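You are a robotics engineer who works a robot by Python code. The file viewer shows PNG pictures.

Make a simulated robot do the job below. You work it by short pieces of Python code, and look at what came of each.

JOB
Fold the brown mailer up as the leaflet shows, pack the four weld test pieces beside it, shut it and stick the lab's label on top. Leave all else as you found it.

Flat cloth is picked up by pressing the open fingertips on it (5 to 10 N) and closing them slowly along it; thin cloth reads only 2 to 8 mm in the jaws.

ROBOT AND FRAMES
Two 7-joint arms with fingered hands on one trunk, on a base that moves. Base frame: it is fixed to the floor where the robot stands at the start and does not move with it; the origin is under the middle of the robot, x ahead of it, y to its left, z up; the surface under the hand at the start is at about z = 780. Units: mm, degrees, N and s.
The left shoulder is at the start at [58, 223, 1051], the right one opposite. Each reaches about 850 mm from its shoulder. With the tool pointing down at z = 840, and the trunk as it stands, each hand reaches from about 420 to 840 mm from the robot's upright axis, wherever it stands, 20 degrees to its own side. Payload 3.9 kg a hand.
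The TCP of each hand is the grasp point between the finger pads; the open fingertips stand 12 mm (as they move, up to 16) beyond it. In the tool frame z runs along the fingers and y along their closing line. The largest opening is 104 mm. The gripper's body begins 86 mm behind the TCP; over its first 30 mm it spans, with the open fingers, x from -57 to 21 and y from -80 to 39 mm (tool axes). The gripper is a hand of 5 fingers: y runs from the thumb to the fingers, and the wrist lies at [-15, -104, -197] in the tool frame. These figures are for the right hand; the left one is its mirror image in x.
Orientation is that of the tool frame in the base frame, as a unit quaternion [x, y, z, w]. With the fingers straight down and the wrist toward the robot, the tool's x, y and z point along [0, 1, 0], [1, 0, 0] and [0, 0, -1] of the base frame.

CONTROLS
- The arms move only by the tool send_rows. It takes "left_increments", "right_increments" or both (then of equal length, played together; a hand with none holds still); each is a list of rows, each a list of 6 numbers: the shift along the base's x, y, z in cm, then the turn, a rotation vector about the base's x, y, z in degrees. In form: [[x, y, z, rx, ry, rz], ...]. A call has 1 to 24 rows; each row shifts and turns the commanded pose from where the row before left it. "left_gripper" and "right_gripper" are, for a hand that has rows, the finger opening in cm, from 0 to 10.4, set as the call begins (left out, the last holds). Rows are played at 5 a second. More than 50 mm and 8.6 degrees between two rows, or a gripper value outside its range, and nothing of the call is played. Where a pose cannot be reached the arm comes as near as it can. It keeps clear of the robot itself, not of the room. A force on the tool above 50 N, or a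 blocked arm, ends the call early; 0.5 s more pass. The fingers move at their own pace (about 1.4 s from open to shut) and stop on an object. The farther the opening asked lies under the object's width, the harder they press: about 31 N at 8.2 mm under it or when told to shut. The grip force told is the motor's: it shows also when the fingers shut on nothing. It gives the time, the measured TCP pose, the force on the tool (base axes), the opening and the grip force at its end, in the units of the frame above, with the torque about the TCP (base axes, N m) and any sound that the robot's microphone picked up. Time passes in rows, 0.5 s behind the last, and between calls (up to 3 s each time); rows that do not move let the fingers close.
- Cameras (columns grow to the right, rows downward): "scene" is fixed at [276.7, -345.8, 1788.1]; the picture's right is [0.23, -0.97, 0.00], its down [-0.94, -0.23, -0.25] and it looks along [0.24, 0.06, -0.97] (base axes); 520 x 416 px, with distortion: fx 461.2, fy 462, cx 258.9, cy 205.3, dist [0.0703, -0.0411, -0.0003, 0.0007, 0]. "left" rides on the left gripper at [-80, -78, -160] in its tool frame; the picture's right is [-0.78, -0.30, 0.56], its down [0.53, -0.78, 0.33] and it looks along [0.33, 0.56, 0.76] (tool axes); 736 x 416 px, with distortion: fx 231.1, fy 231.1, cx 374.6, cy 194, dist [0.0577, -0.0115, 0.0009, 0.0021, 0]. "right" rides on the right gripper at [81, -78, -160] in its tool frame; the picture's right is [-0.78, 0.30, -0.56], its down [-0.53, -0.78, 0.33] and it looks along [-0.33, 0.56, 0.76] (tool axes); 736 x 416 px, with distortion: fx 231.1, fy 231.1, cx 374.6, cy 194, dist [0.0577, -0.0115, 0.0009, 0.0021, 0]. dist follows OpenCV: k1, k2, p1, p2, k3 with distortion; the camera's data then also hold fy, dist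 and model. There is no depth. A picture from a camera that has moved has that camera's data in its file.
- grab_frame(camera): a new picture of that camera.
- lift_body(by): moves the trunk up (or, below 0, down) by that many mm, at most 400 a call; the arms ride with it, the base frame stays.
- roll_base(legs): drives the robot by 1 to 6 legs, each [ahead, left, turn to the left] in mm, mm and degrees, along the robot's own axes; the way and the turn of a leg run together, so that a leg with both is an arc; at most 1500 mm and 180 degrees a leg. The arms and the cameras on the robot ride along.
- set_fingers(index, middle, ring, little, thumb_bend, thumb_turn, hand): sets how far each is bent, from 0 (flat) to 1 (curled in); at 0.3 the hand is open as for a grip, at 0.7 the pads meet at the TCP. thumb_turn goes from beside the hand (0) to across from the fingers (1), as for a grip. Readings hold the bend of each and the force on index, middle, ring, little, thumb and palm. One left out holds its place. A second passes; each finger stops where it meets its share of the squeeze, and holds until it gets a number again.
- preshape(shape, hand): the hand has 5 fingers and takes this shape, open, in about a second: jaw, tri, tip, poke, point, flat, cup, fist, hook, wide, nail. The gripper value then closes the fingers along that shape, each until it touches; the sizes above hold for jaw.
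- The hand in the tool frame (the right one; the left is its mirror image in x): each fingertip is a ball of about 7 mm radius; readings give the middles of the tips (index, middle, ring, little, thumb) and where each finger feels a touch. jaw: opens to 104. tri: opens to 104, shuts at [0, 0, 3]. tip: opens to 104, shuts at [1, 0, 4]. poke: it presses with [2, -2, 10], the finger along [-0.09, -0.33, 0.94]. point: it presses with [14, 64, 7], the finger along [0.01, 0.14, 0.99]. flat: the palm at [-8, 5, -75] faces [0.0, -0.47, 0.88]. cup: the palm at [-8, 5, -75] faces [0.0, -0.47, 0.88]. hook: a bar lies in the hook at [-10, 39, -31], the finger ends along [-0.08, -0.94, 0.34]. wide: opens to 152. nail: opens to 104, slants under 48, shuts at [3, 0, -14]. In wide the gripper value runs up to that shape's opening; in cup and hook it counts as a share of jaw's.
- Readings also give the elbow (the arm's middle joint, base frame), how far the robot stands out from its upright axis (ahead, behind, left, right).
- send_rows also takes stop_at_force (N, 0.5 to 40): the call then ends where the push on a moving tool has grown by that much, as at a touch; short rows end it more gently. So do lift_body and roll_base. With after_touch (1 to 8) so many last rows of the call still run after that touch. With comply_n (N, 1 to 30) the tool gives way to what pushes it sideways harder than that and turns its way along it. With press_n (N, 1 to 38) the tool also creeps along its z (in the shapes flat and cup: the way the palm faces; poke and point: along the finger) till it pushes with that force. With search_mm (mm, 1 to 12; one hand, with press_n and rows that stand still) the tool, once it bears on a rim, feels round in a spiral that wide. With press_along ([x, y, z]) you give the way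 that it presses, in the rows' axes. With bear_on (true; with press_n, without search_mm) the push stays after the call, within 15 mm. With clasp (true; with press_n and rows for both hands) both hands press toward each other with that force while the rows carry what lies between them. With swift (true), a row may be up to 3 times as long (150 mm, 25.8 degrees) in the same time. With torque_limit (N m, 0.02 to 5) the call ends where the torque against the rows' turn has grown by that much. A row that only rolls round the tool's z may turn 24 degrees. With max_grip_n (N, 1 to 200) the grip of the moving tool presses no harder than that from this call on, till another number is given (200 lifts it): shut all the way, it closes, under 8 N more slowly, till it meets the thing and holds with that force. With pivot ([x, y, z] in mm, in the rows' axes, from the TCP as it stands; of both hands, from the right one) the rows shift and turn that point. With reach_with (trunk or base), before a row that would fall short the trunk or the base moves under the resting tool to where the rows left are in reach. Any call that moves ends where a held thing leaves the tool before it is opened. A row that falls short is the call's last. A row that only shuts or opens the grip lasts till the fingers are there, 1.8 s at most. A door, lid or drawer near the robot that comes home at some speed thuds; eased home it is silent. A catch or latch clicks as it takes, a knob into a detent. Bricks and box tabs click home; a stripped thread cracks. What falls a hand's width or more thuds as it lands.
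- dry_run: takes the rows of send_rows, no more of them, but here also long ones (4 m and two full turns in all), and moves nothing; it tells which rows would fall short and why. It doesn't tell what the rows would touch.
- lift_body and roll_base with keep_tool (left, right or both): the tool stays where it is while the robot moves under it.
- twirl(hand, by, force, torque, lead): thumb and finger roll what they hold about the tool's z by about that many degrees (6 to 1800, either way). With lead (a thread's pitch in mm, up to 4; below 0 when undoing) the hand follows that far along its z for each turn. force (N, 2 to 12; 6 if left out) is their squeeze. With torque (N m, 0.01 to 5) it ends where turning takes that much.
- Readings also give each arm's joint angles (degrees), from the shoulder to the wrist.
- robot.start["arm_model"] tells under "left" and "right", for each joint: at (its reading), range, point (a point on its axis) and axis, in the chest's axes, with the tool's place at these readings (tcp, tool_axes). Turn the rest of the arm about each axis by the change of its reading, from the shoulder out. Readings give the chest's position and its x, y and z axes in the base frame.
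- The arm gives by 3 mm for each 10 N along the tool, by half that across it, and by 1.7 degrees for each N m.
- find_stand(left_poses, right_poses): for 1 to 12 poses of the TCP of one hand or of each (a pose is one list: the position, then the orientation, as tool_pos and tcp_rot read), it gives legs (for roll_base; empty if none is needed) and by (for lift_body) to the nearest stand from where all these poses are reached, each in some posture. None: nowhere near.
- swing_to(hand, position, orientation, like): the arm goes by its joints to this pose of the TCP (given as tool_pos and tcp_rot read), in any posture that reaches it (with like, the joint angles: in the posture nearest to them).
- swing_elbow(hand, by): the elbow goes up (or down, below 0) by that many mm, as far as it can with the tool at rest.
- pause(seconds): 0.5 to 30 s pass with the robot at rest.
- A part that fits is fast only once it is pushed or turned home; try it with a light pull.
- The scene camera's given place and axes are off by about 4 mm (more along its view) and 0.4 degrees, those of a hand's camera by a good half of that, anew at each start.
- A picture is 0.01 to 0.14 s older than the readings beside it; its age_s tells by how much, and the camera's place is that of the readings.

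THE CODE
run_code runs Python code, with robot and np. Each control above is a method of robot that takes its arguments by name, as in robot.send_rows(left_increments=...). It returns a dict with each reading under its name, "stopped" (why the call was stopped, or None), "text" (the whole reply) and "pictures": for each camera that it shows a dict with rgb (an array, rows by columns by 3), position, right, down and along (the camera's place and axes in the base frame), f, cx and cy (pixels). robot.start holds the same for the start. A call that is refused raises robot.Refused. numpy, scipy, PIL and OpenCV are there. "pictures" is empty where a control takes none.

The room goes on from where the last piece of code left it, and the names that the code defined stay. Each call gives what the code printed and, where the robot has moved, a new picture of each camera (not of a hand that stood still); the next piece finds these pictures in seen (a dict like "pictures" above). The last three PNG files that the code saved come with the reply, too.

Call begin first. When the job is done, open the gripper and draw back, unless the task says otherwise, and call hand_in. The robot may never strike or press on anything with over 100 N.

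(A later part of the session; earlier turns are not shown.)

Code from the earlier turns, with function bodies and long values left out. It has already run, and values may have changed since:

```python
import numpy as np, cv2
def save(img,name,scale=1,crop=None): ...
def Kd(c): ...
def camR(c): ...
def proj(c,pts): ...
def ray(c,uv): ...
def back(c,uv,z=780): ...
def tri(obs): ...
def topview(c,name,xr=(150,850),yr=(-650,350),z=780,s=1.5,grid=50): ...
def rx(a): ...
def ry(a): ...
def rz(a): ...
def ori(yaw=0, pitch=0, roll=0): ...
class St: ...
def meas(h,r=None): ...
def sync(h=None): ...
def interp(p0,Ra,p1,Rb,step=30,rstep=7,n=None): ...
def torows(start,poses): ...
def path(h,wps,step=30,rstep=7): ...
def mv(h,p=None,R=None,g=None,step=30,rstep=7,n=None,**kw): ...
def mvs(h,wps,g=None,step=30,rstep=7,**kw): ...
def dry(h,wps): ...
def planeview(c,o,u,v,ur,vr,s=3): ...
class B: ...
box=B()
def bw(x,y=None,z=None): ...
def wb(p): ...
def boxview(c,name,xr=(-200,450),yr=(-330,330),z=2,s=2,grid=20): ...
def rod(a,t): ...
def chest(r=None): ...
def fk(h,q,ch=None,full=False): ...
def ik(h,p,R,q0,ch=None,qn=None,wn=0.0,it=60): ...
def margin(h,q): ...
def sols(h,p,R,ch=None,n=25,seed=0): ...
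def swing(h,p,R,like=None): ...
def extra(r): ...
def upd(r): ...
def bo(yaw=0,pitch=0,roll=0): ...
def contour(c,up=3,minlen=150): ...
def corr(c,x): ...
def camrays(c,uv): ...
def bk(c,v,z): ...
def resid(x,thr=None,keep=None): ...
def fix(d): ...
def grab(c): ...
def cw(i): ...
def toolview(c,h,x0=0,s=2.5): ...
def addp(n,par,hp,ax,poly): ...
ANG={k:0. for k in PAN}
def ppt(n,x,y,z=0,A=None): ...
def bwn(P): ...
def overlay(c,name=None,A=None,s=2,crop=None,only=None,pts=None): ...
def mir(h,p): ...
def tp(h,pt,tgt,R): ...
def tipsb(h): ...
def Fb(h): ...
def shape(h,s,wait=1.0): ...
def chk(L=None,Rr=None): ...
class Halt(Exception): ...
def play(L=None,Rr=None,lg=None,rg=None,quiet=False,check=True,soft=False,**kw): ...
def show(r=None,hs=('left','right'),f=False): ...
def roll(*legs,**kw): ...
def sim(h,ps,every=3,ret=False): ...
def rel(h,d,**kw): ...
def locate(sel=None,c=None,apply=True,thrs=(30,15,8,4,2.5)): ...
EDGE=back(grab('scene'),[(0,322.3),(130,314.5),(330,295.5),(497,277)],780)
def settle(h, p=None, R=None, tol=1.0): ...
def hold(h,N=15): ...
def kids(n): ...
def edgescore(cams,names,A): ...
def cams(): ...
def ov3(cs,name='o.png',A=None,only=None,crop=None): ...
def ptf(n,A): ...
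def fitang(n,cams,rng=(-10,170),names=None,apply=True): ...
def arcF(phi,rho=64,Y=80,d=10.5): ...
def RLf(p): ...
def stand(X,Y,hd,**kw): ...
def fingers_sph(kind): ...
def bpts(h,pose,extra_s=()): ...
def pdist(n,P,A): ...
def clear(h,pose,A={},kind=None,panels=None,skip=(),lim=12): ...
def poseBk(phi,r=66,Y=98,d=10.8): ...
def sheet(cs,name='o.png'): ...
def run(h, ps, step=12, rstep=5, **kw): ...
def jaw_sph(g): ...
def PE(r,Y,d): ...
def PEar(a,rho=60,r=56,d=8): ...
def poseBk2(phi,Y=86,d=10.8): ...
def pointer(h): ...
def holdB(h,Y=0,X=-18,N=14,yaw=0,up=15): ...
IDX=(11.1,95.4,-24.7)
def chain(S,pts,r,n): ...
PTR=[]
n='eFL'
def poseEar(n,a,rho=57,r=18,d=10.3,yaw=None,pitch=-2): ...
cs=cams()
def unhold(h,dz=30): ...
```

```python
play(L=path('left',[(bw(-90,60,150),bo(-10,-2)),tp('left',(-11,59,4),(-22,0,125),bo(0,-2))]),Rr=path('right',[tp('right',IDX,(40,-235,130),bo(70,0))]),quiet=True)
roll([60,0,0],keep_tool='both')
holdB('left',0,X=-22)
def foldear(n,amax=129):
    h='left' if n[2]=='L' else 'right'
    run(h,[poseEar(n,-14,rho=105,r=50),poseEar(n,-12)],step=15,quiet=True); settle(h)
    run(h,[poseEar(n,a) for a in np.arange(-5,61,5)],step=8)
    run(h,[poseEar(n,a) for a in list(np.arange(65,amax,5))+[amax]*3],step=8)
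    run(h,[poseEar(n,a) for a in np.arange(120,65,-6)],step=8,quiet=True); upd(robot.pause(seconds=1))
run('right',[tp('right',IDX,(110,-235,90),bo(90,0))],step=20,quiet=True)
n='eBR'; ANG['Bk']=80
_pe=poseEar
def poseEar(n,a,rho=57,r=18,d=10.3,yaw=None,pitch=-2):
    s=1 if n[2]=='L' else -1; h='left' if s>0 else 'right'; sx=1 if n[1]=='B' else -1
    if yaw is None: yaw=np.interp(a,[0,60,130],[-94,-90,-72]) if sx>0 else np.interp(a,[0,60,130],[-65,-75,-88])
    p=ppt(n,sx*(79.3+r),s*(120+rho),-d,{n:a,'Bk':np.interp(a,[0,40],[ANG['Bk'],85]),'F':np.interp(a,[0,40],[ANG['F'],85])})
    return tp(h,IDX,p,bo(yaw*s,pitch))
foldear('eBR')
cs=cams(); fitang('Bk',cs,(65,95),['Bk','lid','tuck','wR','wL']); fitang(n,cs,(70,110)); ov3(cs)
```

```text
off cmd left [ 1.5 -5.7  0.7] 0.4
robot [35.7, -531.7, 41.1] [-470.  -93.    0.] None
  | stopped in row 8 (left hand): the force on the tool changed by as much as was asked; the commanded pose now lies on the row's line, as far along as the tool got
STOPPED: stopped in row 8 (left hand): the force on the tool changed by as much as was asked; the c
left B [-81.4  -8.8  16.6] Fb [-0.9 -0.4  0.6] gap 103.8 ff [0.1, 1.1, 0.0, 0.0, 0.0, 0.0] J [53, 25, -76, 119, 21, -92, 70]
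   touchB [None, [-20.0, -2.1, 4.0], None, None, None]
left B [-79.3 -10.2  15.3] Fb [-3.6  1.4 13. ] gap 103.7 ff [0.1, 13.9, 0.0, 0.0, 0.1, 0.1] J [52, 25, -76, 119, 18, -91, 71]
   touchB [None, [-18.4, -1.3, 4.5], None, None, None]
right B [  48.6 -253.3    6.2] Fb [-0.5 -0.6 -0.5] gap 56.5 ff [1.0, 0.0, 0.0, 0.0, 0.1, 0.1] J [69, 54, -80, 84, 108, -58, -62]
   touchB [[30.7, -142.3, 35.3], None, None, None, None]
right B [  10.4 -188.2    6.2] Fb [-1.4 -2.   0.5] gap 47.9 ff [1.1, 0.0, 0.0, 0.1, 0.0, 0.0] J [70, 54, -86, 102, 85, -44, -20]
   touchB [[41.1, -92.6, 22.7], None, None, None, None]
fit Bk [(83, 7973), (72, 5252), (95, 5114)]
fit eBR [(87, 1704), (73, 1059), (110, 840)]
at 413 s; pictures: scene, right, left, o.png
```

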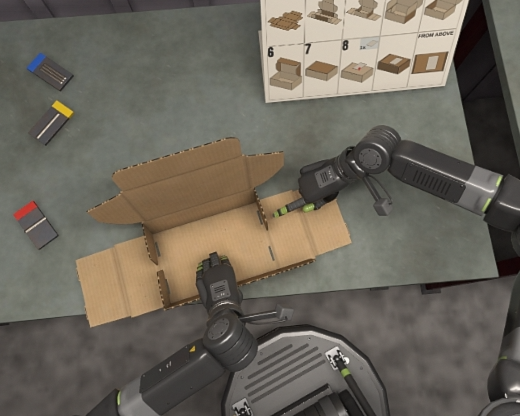

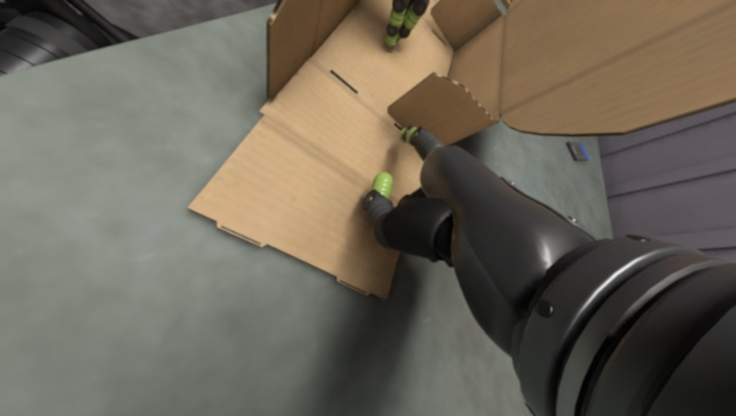

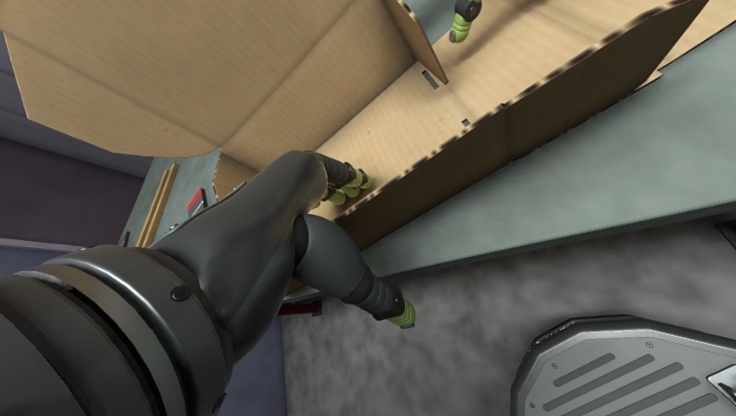

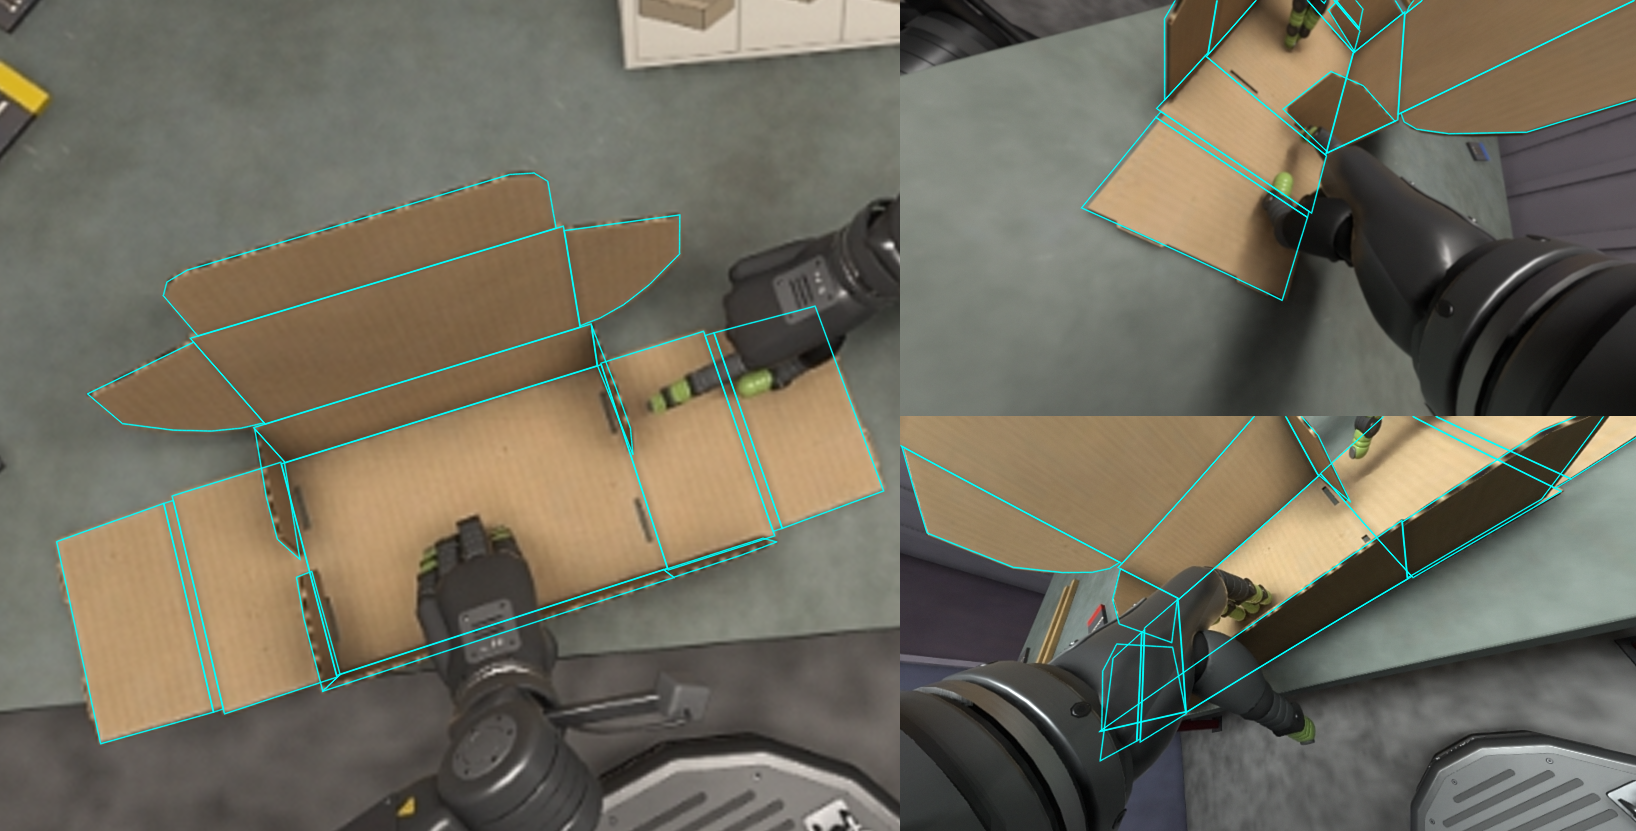

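```python
run('right',[tp('right',IDX,(10,-225,50),bo(85,0)),tp('right',IDX,(-100,-235,50),bo(70,0))],step=15,quiet=True)
n='eFR'; foldear(n)
cs=cams(); fitang('F',cs[1:],(70,98),['F']); fitang(n,cs,(70,110)); ov3(cs,'o1.png')
# push the front wall upright near its right end
Rw=bo(55,10)
def PF(a): return tp('right',IDX,ppt('F',-79.3-58,-100,-10.3,{'F':a}),Rw)
run('right',[tp('right',IDX,(-60,-175,50),bo(70,5)),tp('right',IDX,(-125,-150,58),Rw),PF(70)],step=15,quiet=True); settle('right')
run('right',[PF(a) for a in (75,80,84,87,90,92,93,93)],step=4); 
run('right',[PF(a) for a in (85,75)]+[tp('right',IDX,(-125,-150,58),Rw)],step=8,quiet=True)
cs=cams(); fitang('F',cs[1:],(70,98),['F']); ov3(cs)
```

```text
off cmd right [-0.9  0.9  5.5] 0.3
right B [ -51.1 -254.8    0.9] Fb [-0.6  0.   0.2] gap 48.6 ff [0.8, 0.0, 0.0, 0.1, 0.0, 0.0] J [64, 69, -84, 113, 86, -42, -27]
   touchB [[-28.9, -153.8, 17.3], None, None, None, None]
right B [ -23.8 -189.5    1.9] Fb [ 0.3 -1.  -0.1] gap 51.7 ff [0.5, 0.1, 0.0, 0.0, 0.0, 0.1] J [68, 55, -85, 103, 94, -48, -38]
   touchB [[-27.5, -84.0, 21.3], None, None, None, None]
fit F [(80, 1738), (95, 1350), (70, 1328)]
fit eFR [(90, 1912)]
right B [-131.2 -181.4   19.9] Fb [-0.2 -0.2 -0.3] gap 53.5 ff [0.6, 0.1, 0.0, 0.0, 0.1, 0.0] J [48, 70, -82, 138, 23, -38, 42]
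   touchB [[-80.5, -94.5, 66.3], None, None, None, None]
fit F [(89, 2570)]
at 441 s; pictures: scene, right, o1.png, o.png
```

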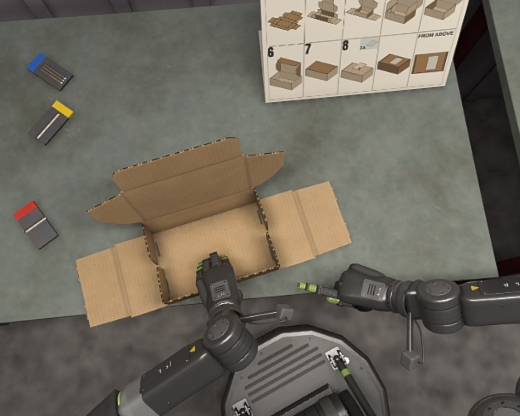

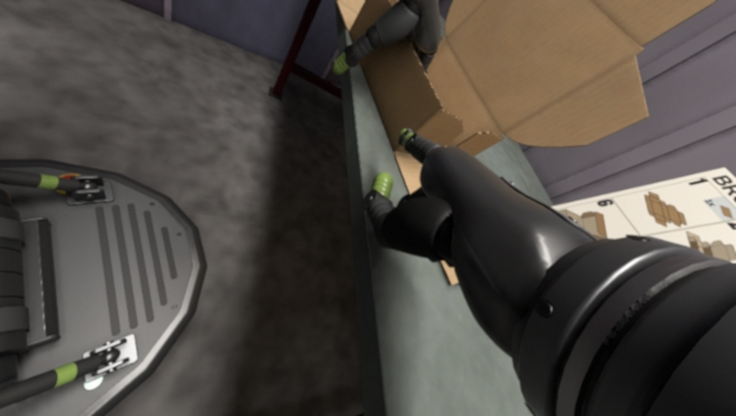

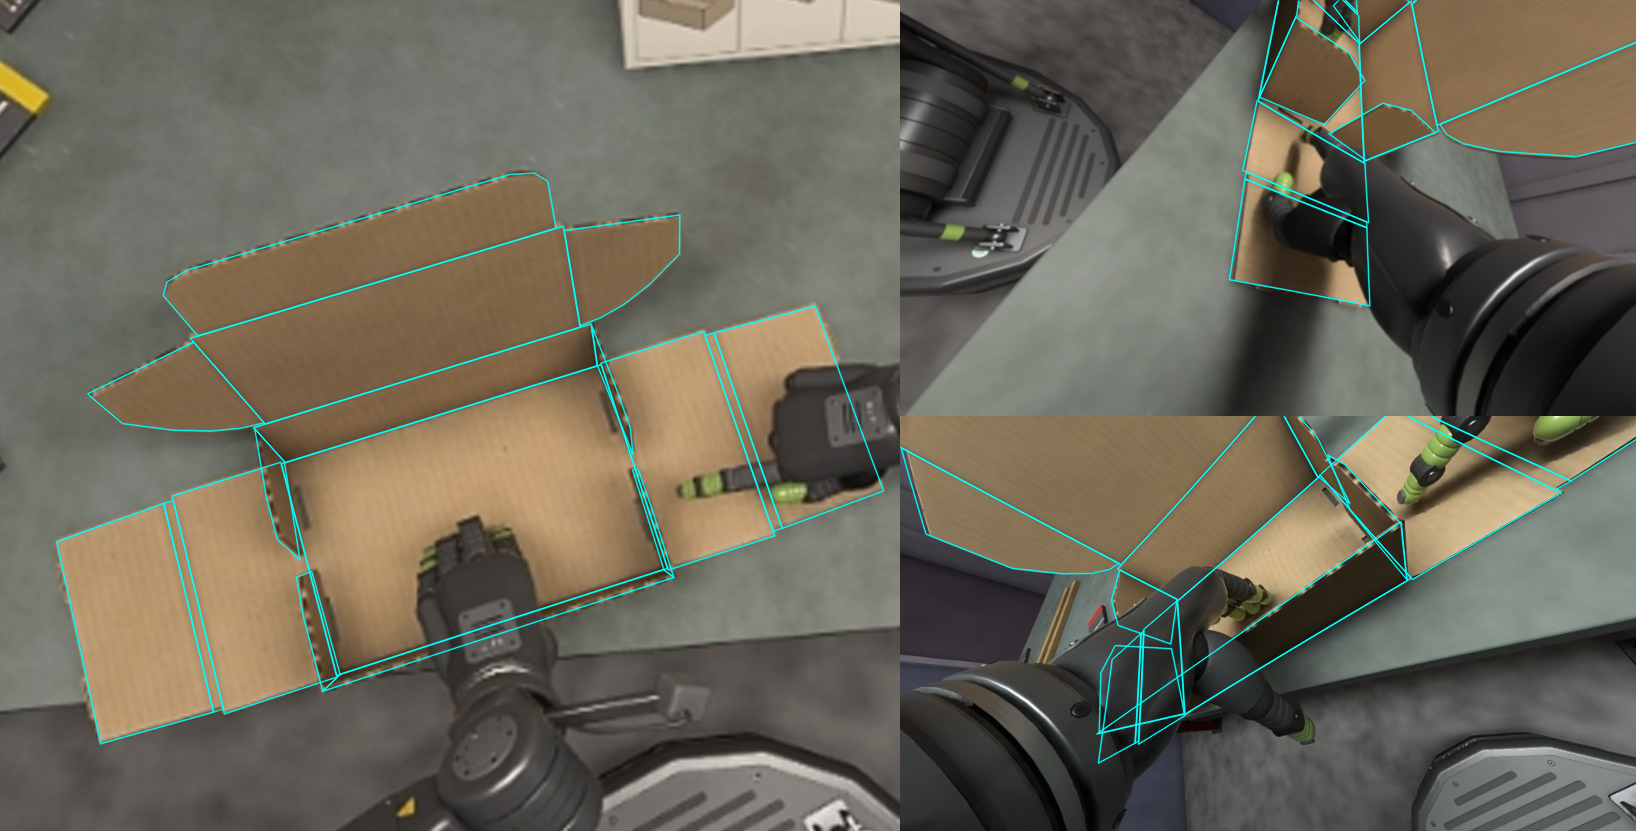

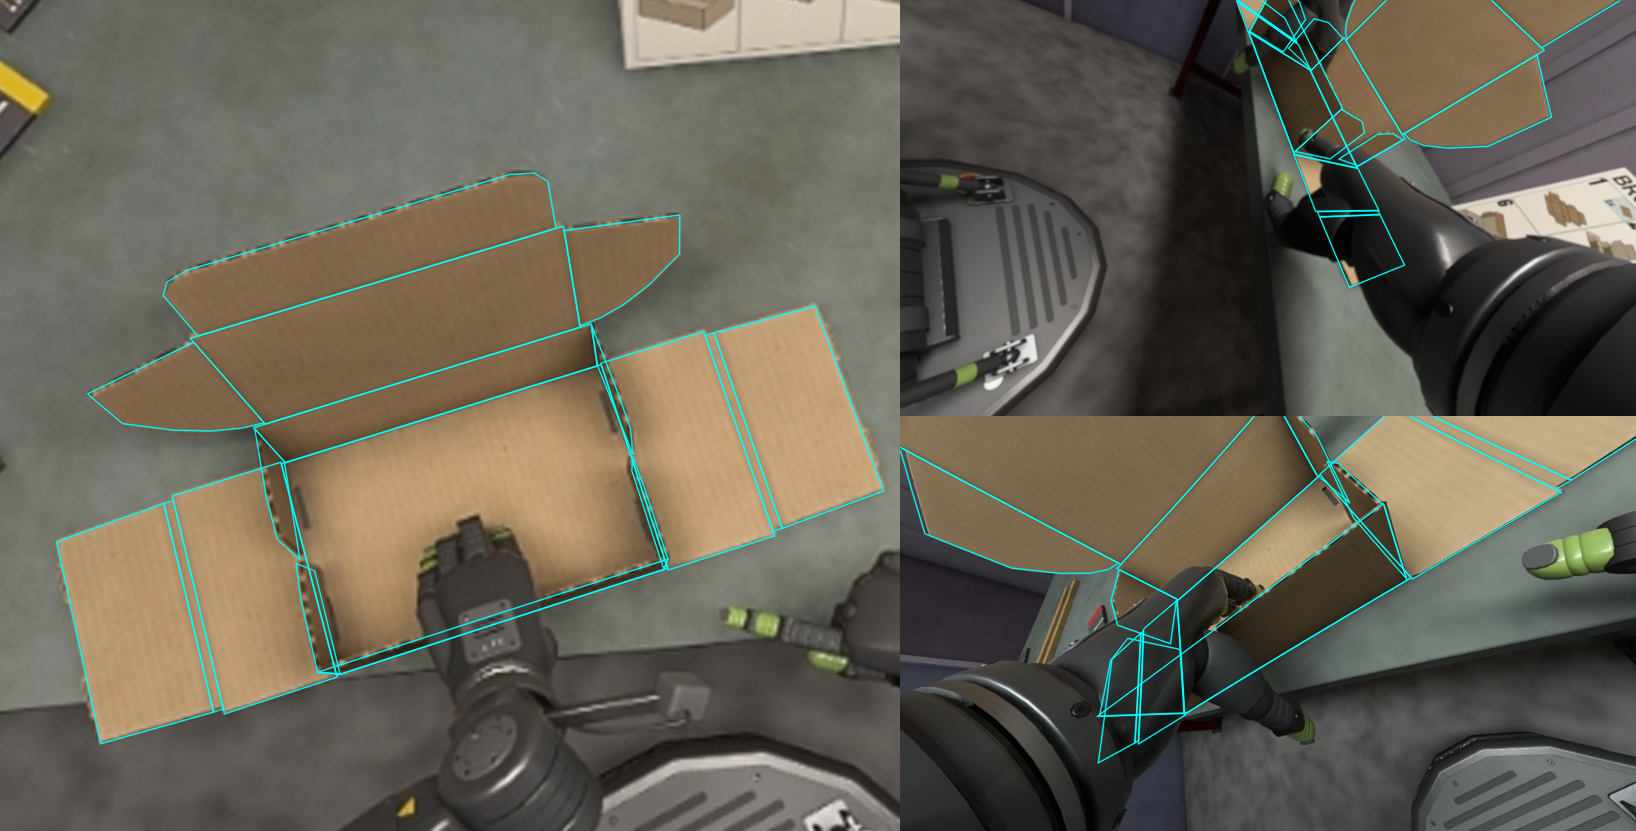

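```python
Rw=bo(103,12)
def PB(a,Y=-102): return tp('right',IDX,ppt('Bk',79.3+45,Y,-10.3,{'Bk':a}),Rw)
print(clear('right',PB(91),{'Bk':91},PTR,lim=8),clear('right',PB(70),{},PTR,lim=8))
run('right',[tp('right',IDX,(-60,-215,55),bo(70,8)),tp('right',IDX,(90,-215,50),bo(95,12)),PB(68,-200),PB(70)],step=20,quiet=True); settle('right')
def pushB(a):
    run('right',[PB(v) for v in np.linspace(78,a,5)]+[PB(a)],step=4)
    run('right',[PB(80),PB(70)],step=8,quiet=True)
    cs=cams(); fitang('Bk',cs,(75,98),['Bk','lid','tuck','wR','wL']); return cs
cs=pushB(89); ov3(cs)
```

```text
{'idx-Bk': 0, 'idx-eBR': 7} {'curl-table': 17, 'th-table': 14}
right B [ 120.6 -186.1    4.1] Fb [ 1.2  0.3 -1.5] gap 55.2 ff [0.6, 0.1, 0.0, 0.0, 0.1, 0.0] J [71, 31, -78, 43, 127, -74, -95]
   touchB [[81.9, -99.0, 55.1], None, None, None, None]
fit Bk [(92, 7830), (88, 7436), (76, 4428)]
at 452 s; pictures: scene, right, o.png
```

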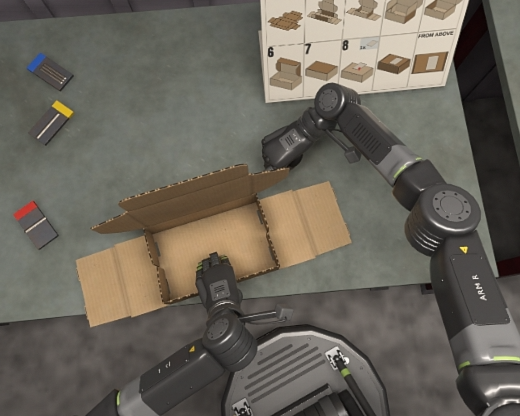

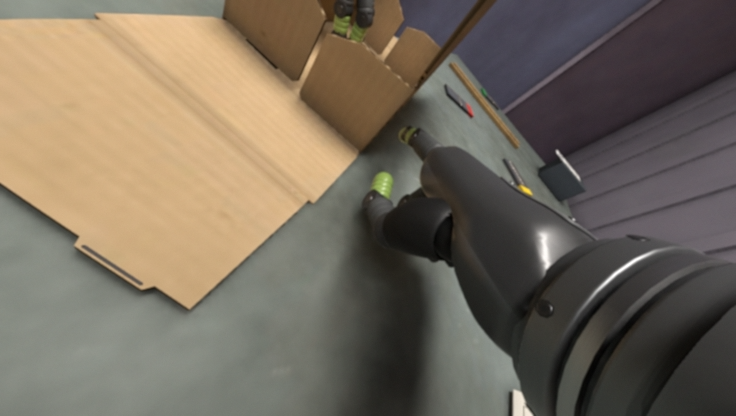

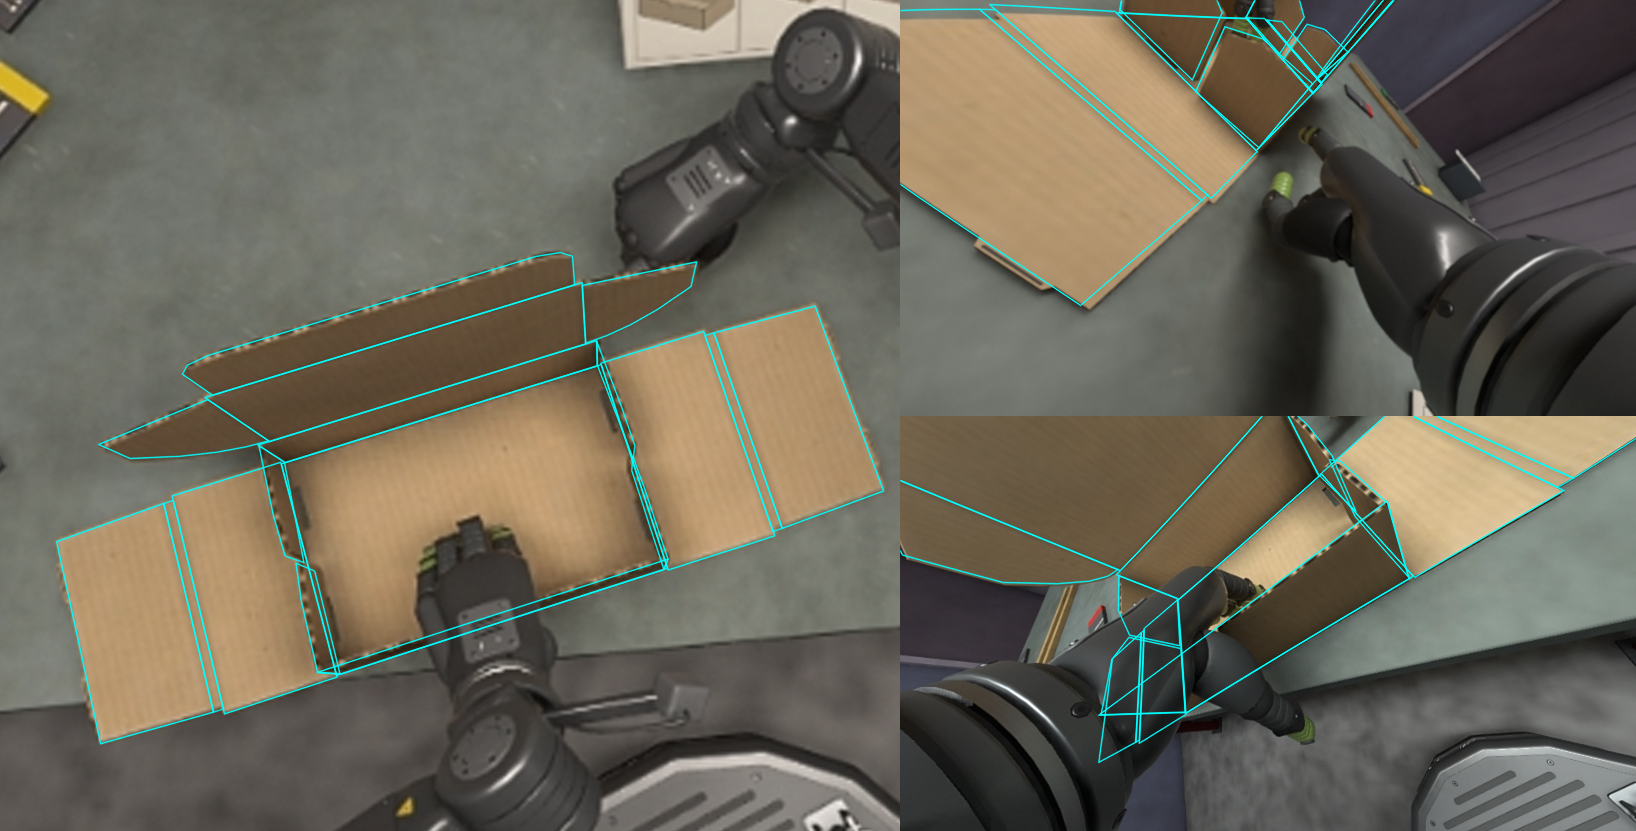

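```python
ANG['Bk']=92
Rw2=bo(45,10)
def PL(a): return tp('right',IDX,ppt('Bk',79.3+175,-150,8.0,{'Bk':a}),Rw2)
run('right',[PB(68,-215),tp('right',IDX,(90,-230,80),bo(90,10)),tp('right',IDX,(30,-215,150),bo(60,10)),PL(100)],step=20,quiet=True); settle('right')
run('right',[PL(a) for a in (96,93,91,89.5,88.5,88.5)],step=3)
run('right',[PL(95),PL(102)],step=8,quiet=True)
cs=cams(); fitang('Bk',cs,(80,98),['Bk','lid','tuck','wR','wL']); ov3(cs)
```

```text
right B [  22.1 -221.   138.1] Fb [-0.1  0.1  0.2] gap 51.0 ff [0.0, 0.0, 0.0, 0.1, 0.0, 0.0] J [77, 70, -79, 121, 66, -44, 23]
fit Bk [(88, 7806), (80, 6126), (98, 5950)]
at 463 s; pictures: scene, right, o.png
```

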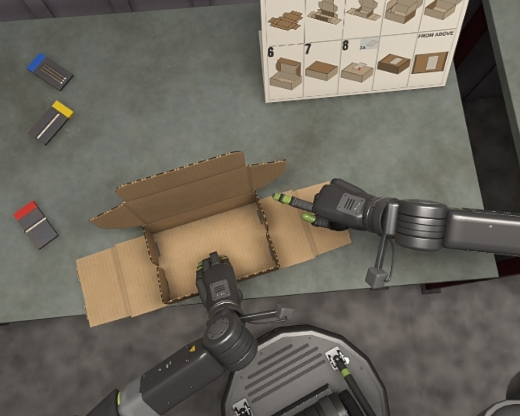

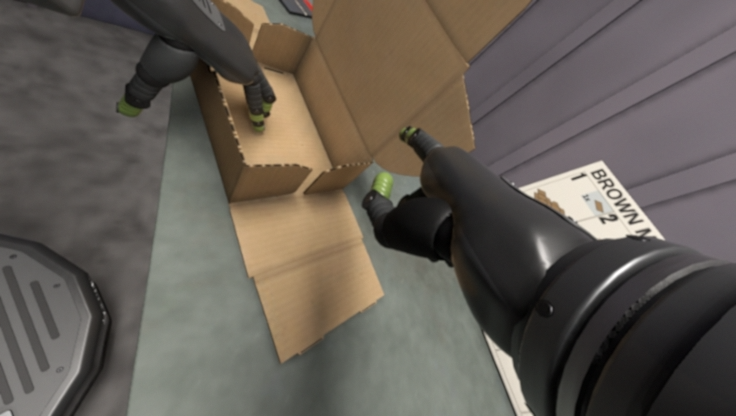

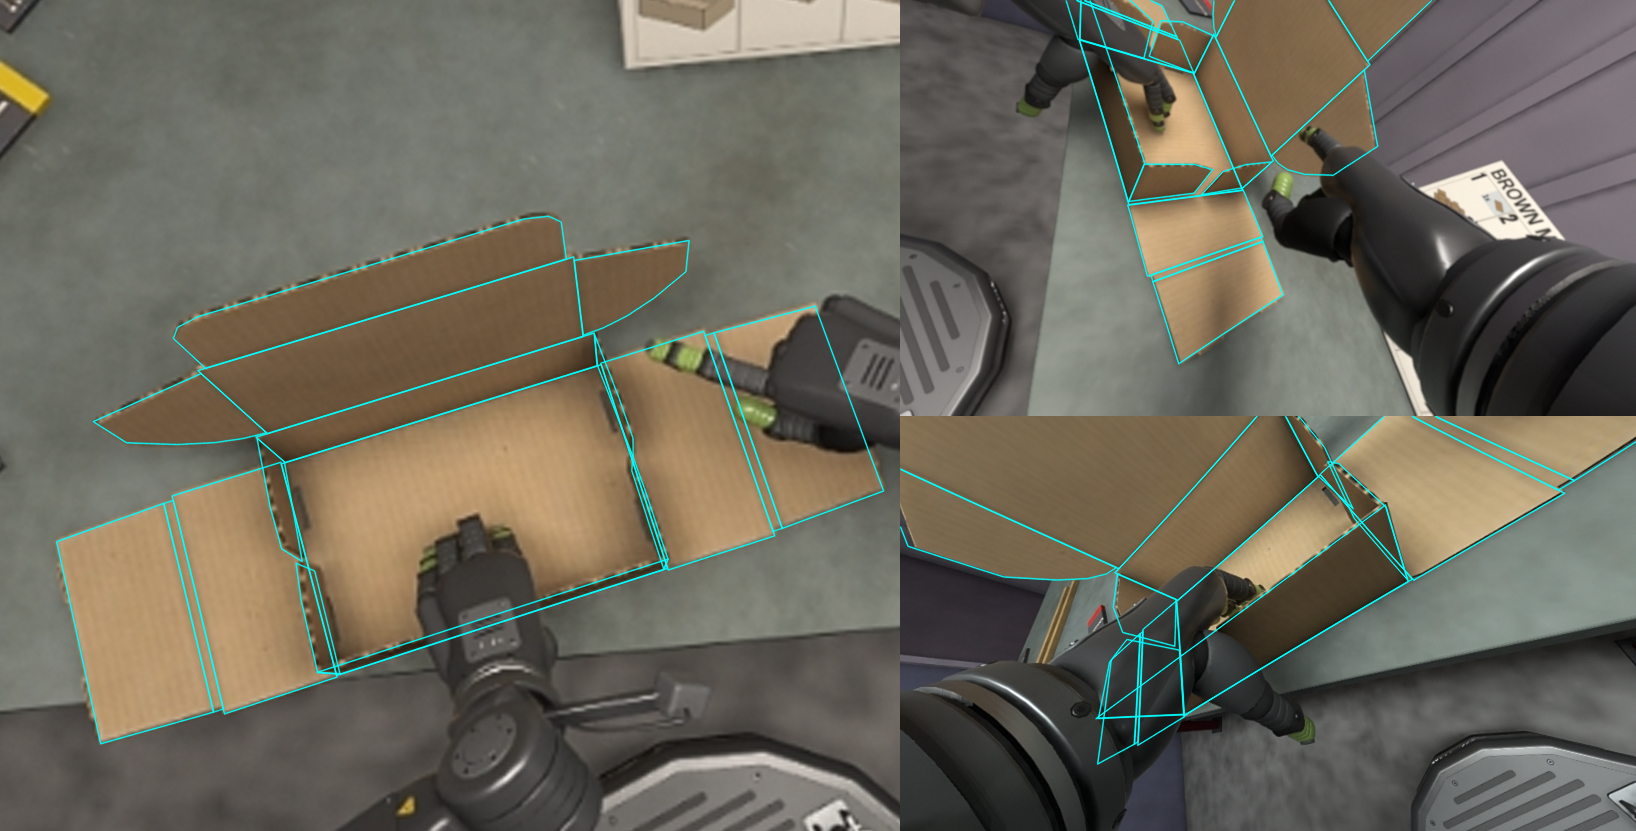

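```python
run('right',[(bw(-70,-230,170),bo(35,0))],step=25,quiet=True)
unhold('left',115)
roll([-70,0,0],keep_tool='both')
run('left',[(bw(-130,110,170),bo(-5,0))],step=25,quiet=True)
run('right',[(bw(-110,-230,170),bo(25,0))],step=25,quiet=True)
stand(-540,50,0)
shape('right','jaw',0); pointer('left'); show(f=True)
locate(lambda x,y:(x>-78)&(x<75)&(abs(y)>150))
print(np.round(wb(EDGE),1))
```

```text
off cmd left [-2.4  2.1 -9.9] 1.8
robot [-19.5, -577.1, 40.6] [-541. -104.    0.] None
  off cmd left [0.5 2.1 3.9] 0.4
robot [-94.0, -447.1, 30.9] [-538.   46.    0.] None
left [[-12.4, 95.8, -24.8], [9.6, -7.7, -57.0], [25.0, -9.8, -63.4], [37.0, -9.4, -66.8], [-16.5, 31.7, -26.9]] [0.0, 1.0, 1.0, 1.0, 0.99, 0.87]
left B [-98.9 189.2 172.4] Fb [0.9 0.2 0.1] gap 50.6 ff [0.1, 0.0, 0.1, 0.1, 0.1, 0.0] J [64, 44, -52, 127, 50, -93, 51]
   tipsB [[-9.4, 153.0, 197.5], [-104.0, 200.5, 229.4], [-102.2, 215.9, 235.8], [-98.8, 227.5, 239.2], [-72.4, 165.3, 199.4]] elb [-291.  492.  249.]
right B [-138.3 -148.4  171. ] Fb [0.7 0.5 0.2] gap 101.0 ff [0.0, 0.0, 0.0, 0.0, 0.1, 0.0] J [82, 66, -75, 136, 60, -75, 57]
   tipsB [[-83.2, -126.5, 169.6], [-78.5, -143.2, 167.0], [-73.8, -159.0, 171.6], [-71.8, -174.6, 190.0], [-196.0, -162.8, 168.5]] elb [-360. -467.  332.]
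locate [ 392.6  -210.04   31.02] inl 0.67 rms 0.4 shift [ 1.3 -1.4] 0.03
[[  -6.4  466.6    0. ]
 [ -74.7  207.5    0. ]
 [-166.3 -207.5    0. ]
 [-234.4 -555.5    0. ]]
at 483 s; pictures: scene, right, left
```

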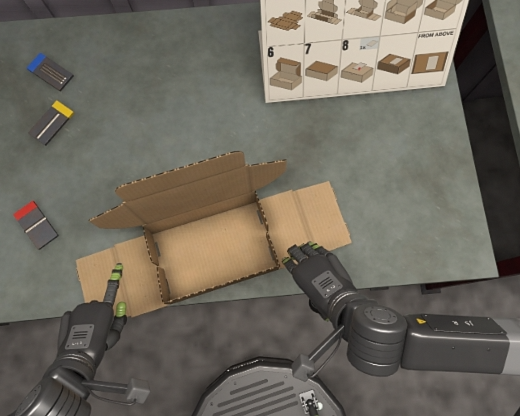

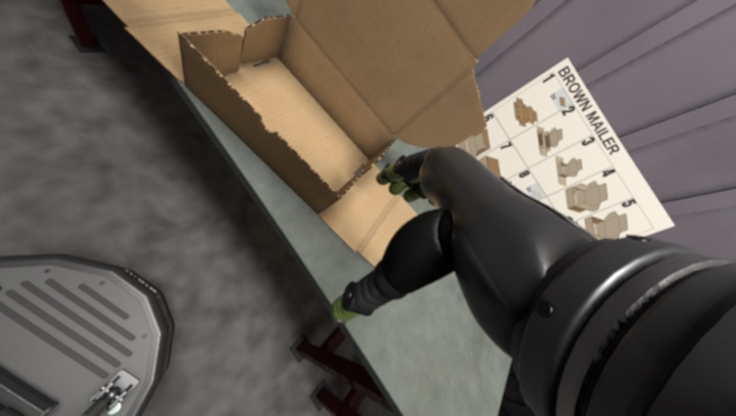

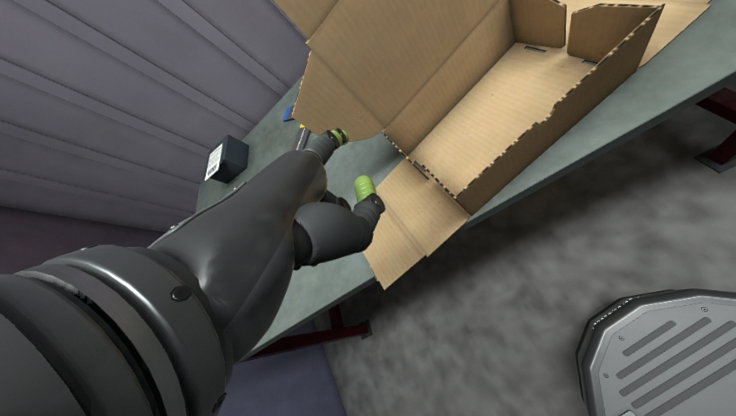

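```python
box.c=np.array([391.0,-210.3,0]); box.th=31.03
run('right',[tp('right',(-11,59,4),(-22,-42,125),bo(0,-2))],step=25,quiet=True,rg=104)
holdB('right',-42,X=-22,N=16)
run('left',[tp('left',IDX,(-40,290,150),bo(-15,5)),tp('left',IDX,(-100,285,60),bo(-12,15))],step=20,quiet=True); settle('left')
cs=cams(); boxview(cs[2],'b.png',xr=(-130,100),yr=(60,340),z=1.4,s=4,grid=10); ov3(cs)
```

```text
| stopped in row 7 (right hand): the force on the tool changed by as much as was asked; the commanded pose now lies on the row's line, as far along as the tool got
STOPPED: stopped in row 7 (right hand): the force on the tool changed by as much as was asked; the 
right B [-82.1 -32.4  16. ] Fb [-0.4  1.1  1.1] gap 101.5 ff [0.0, 1.9, 0.1, 0.0, 0.0, 0.1] J [69, 34, -88, 114, 31, -82, 84]
   touchB [None, [-20.4, -41.8, 2.0], None, None, None]
right B [-81.9 -31.2  13.8] Fb [-5.1 -1.3 16.3] gap 100.3 ff [0.1, 15.7, 0.0, 0.1, 0.0, 0.0] J [69, 34, -89, 114, 29, -82, 84]
   touchB [None, [-20.5, -40.3, 2.9], None, None, None]
at 497 s; pictures: scene, right, left, b.png, o.png
```

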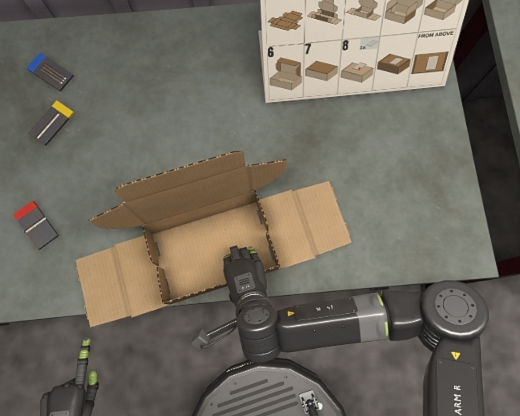

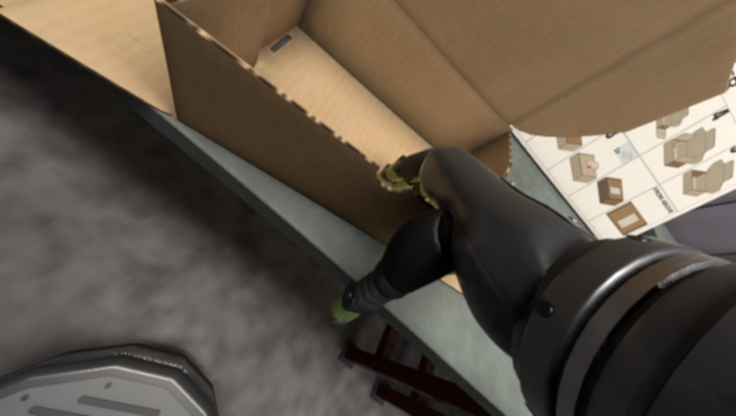

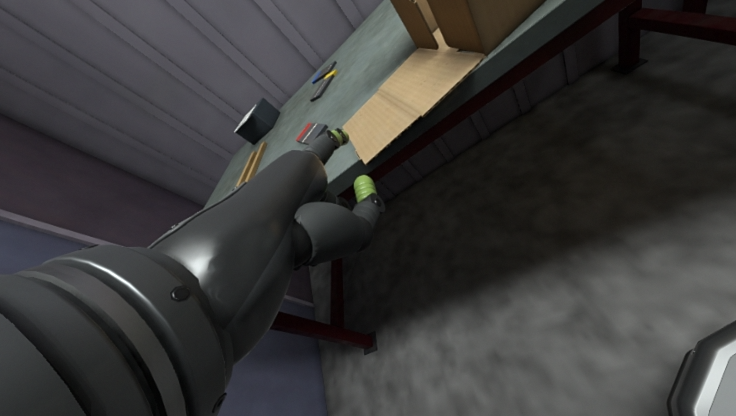

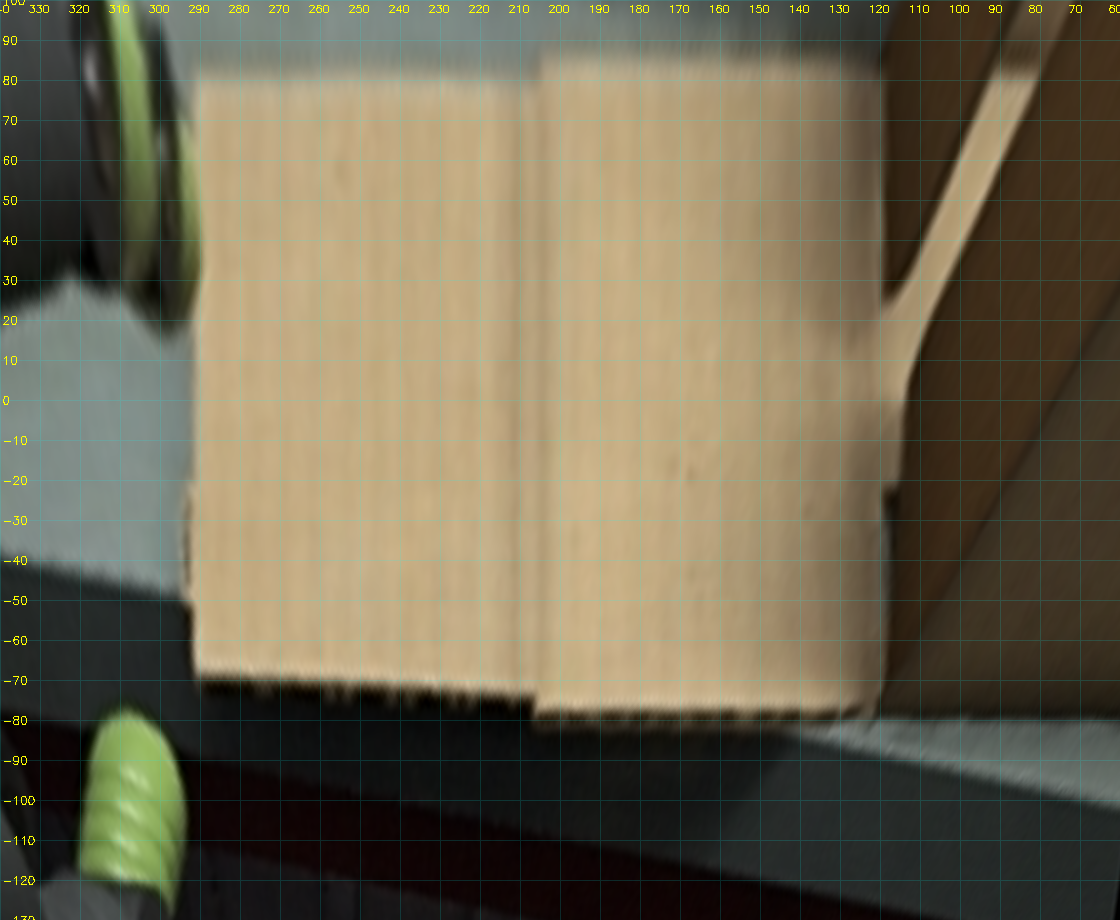

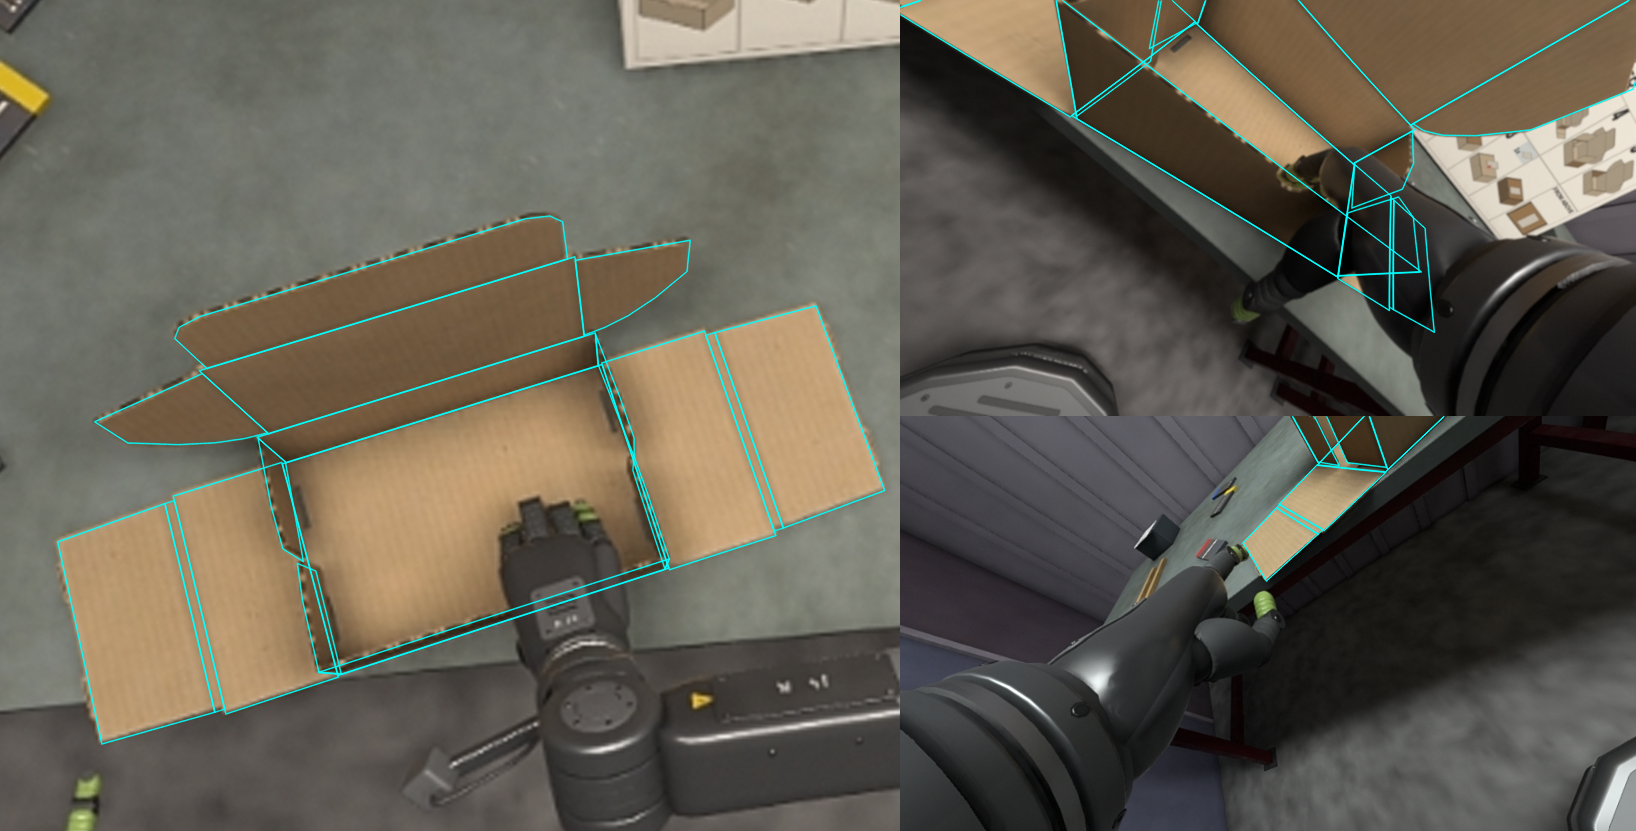

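```python
def sideA(t,al,be): return {'o'+t:al,'r'+t:be/2,'i'+t:be/2}
def poseSide(t,al,be=0,rho=58,d=10.3):
    s=1 if t=='L' else -1; h='left' if s>0 else 'right'
    X=np.interp(al,[8,40,70],[-54,-38,-22]); yaw=np.interp(al,[8,30,60,88],[-10,-35,-70,-80])
    pitch=np.interp(al+be,[25,88,133,190],[27,15,0,-22])
    return tp(h,IDX,ppt('i'+t,X,s*(211+rho),-d,sideA(t,al,be)),bo(yaw*s,pitch))
seq=[(a,0) for a in (10,20,30,45,60,75,88)]+[(90,b) for b in (20,45,70,100)]
for al,be in seq: print(al,be,clear('left',poseSide('L',al,be),sideA('L',al,be),PTR,lim=8))
R1=bo(-10,27)
run('left',[tp('left',IDX,(-100,278,20),R1),tp('left',IDX,(-90,277,-15),R1),tp('left',IDX,(-66,277,-15),R1)],step=10,quiet=True); settle('left'); print(tipsb('left')[0])
run('left',[tp('left',IDX,(-65,277,6),R1),tp('left',IDX,(-60,274,12),R1)],step=4)
run('left',[poseSide('L',a) for a in np.arange(12,61,4)],step=10)
cs=cams(); ANG.update(sideA('L',60,0)); ov3(cs)
```

```text
10 0 {'neck-table': 13, 'palm-table': 15, 'idx-table': 10, 'curl-table': -34, 'thm-table': -23, 'th-table': -29, 'idx-iL': -2}
20 0 {'curl-table': -9, 'thm-table': 2, 'th-table': -4, 'idx-iL': -1}
30 0 {'curl-table': 17, 'idx-iL': 0}
45 0 {'idx-iL': 0}
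60 0 {'idx-iL': 0}
75 0 {'idx-iL': 0}
88 0 {'idx-iL': 0}
90 20 {'idx-iL': 0}
90 45 {'idx-iL': 0}
90 70 {'idx-iL': 0}
90 100 {'idx-iL': 0}
[-66.6 276.  -14.8]
left B [-130.6  298.5  -53.7] Fb [-0.9  1.2 -0.6] gap 50.4 ff [0.8, 0.0, 0.1, 0.0, 0.1, 0.0] J [9, 63, -53, 118, -33, -39, 92]
   touchB [[-69.1, 273.6, 24.9], None, None, None, None]
left B [-44.4 285.8  66.3] Fb [-0.2  1.5  0.1] gap 53.7 ff [0.8, 0.0, 0.1, 0.1, 0.1, 0.0] J [94, 61, -116, 88, -20, 38, 89]
   touchB [[-25.7, 196.3, 129.7], None, None, None, None]
at 511 s; pictures: scene, left, o.png
```

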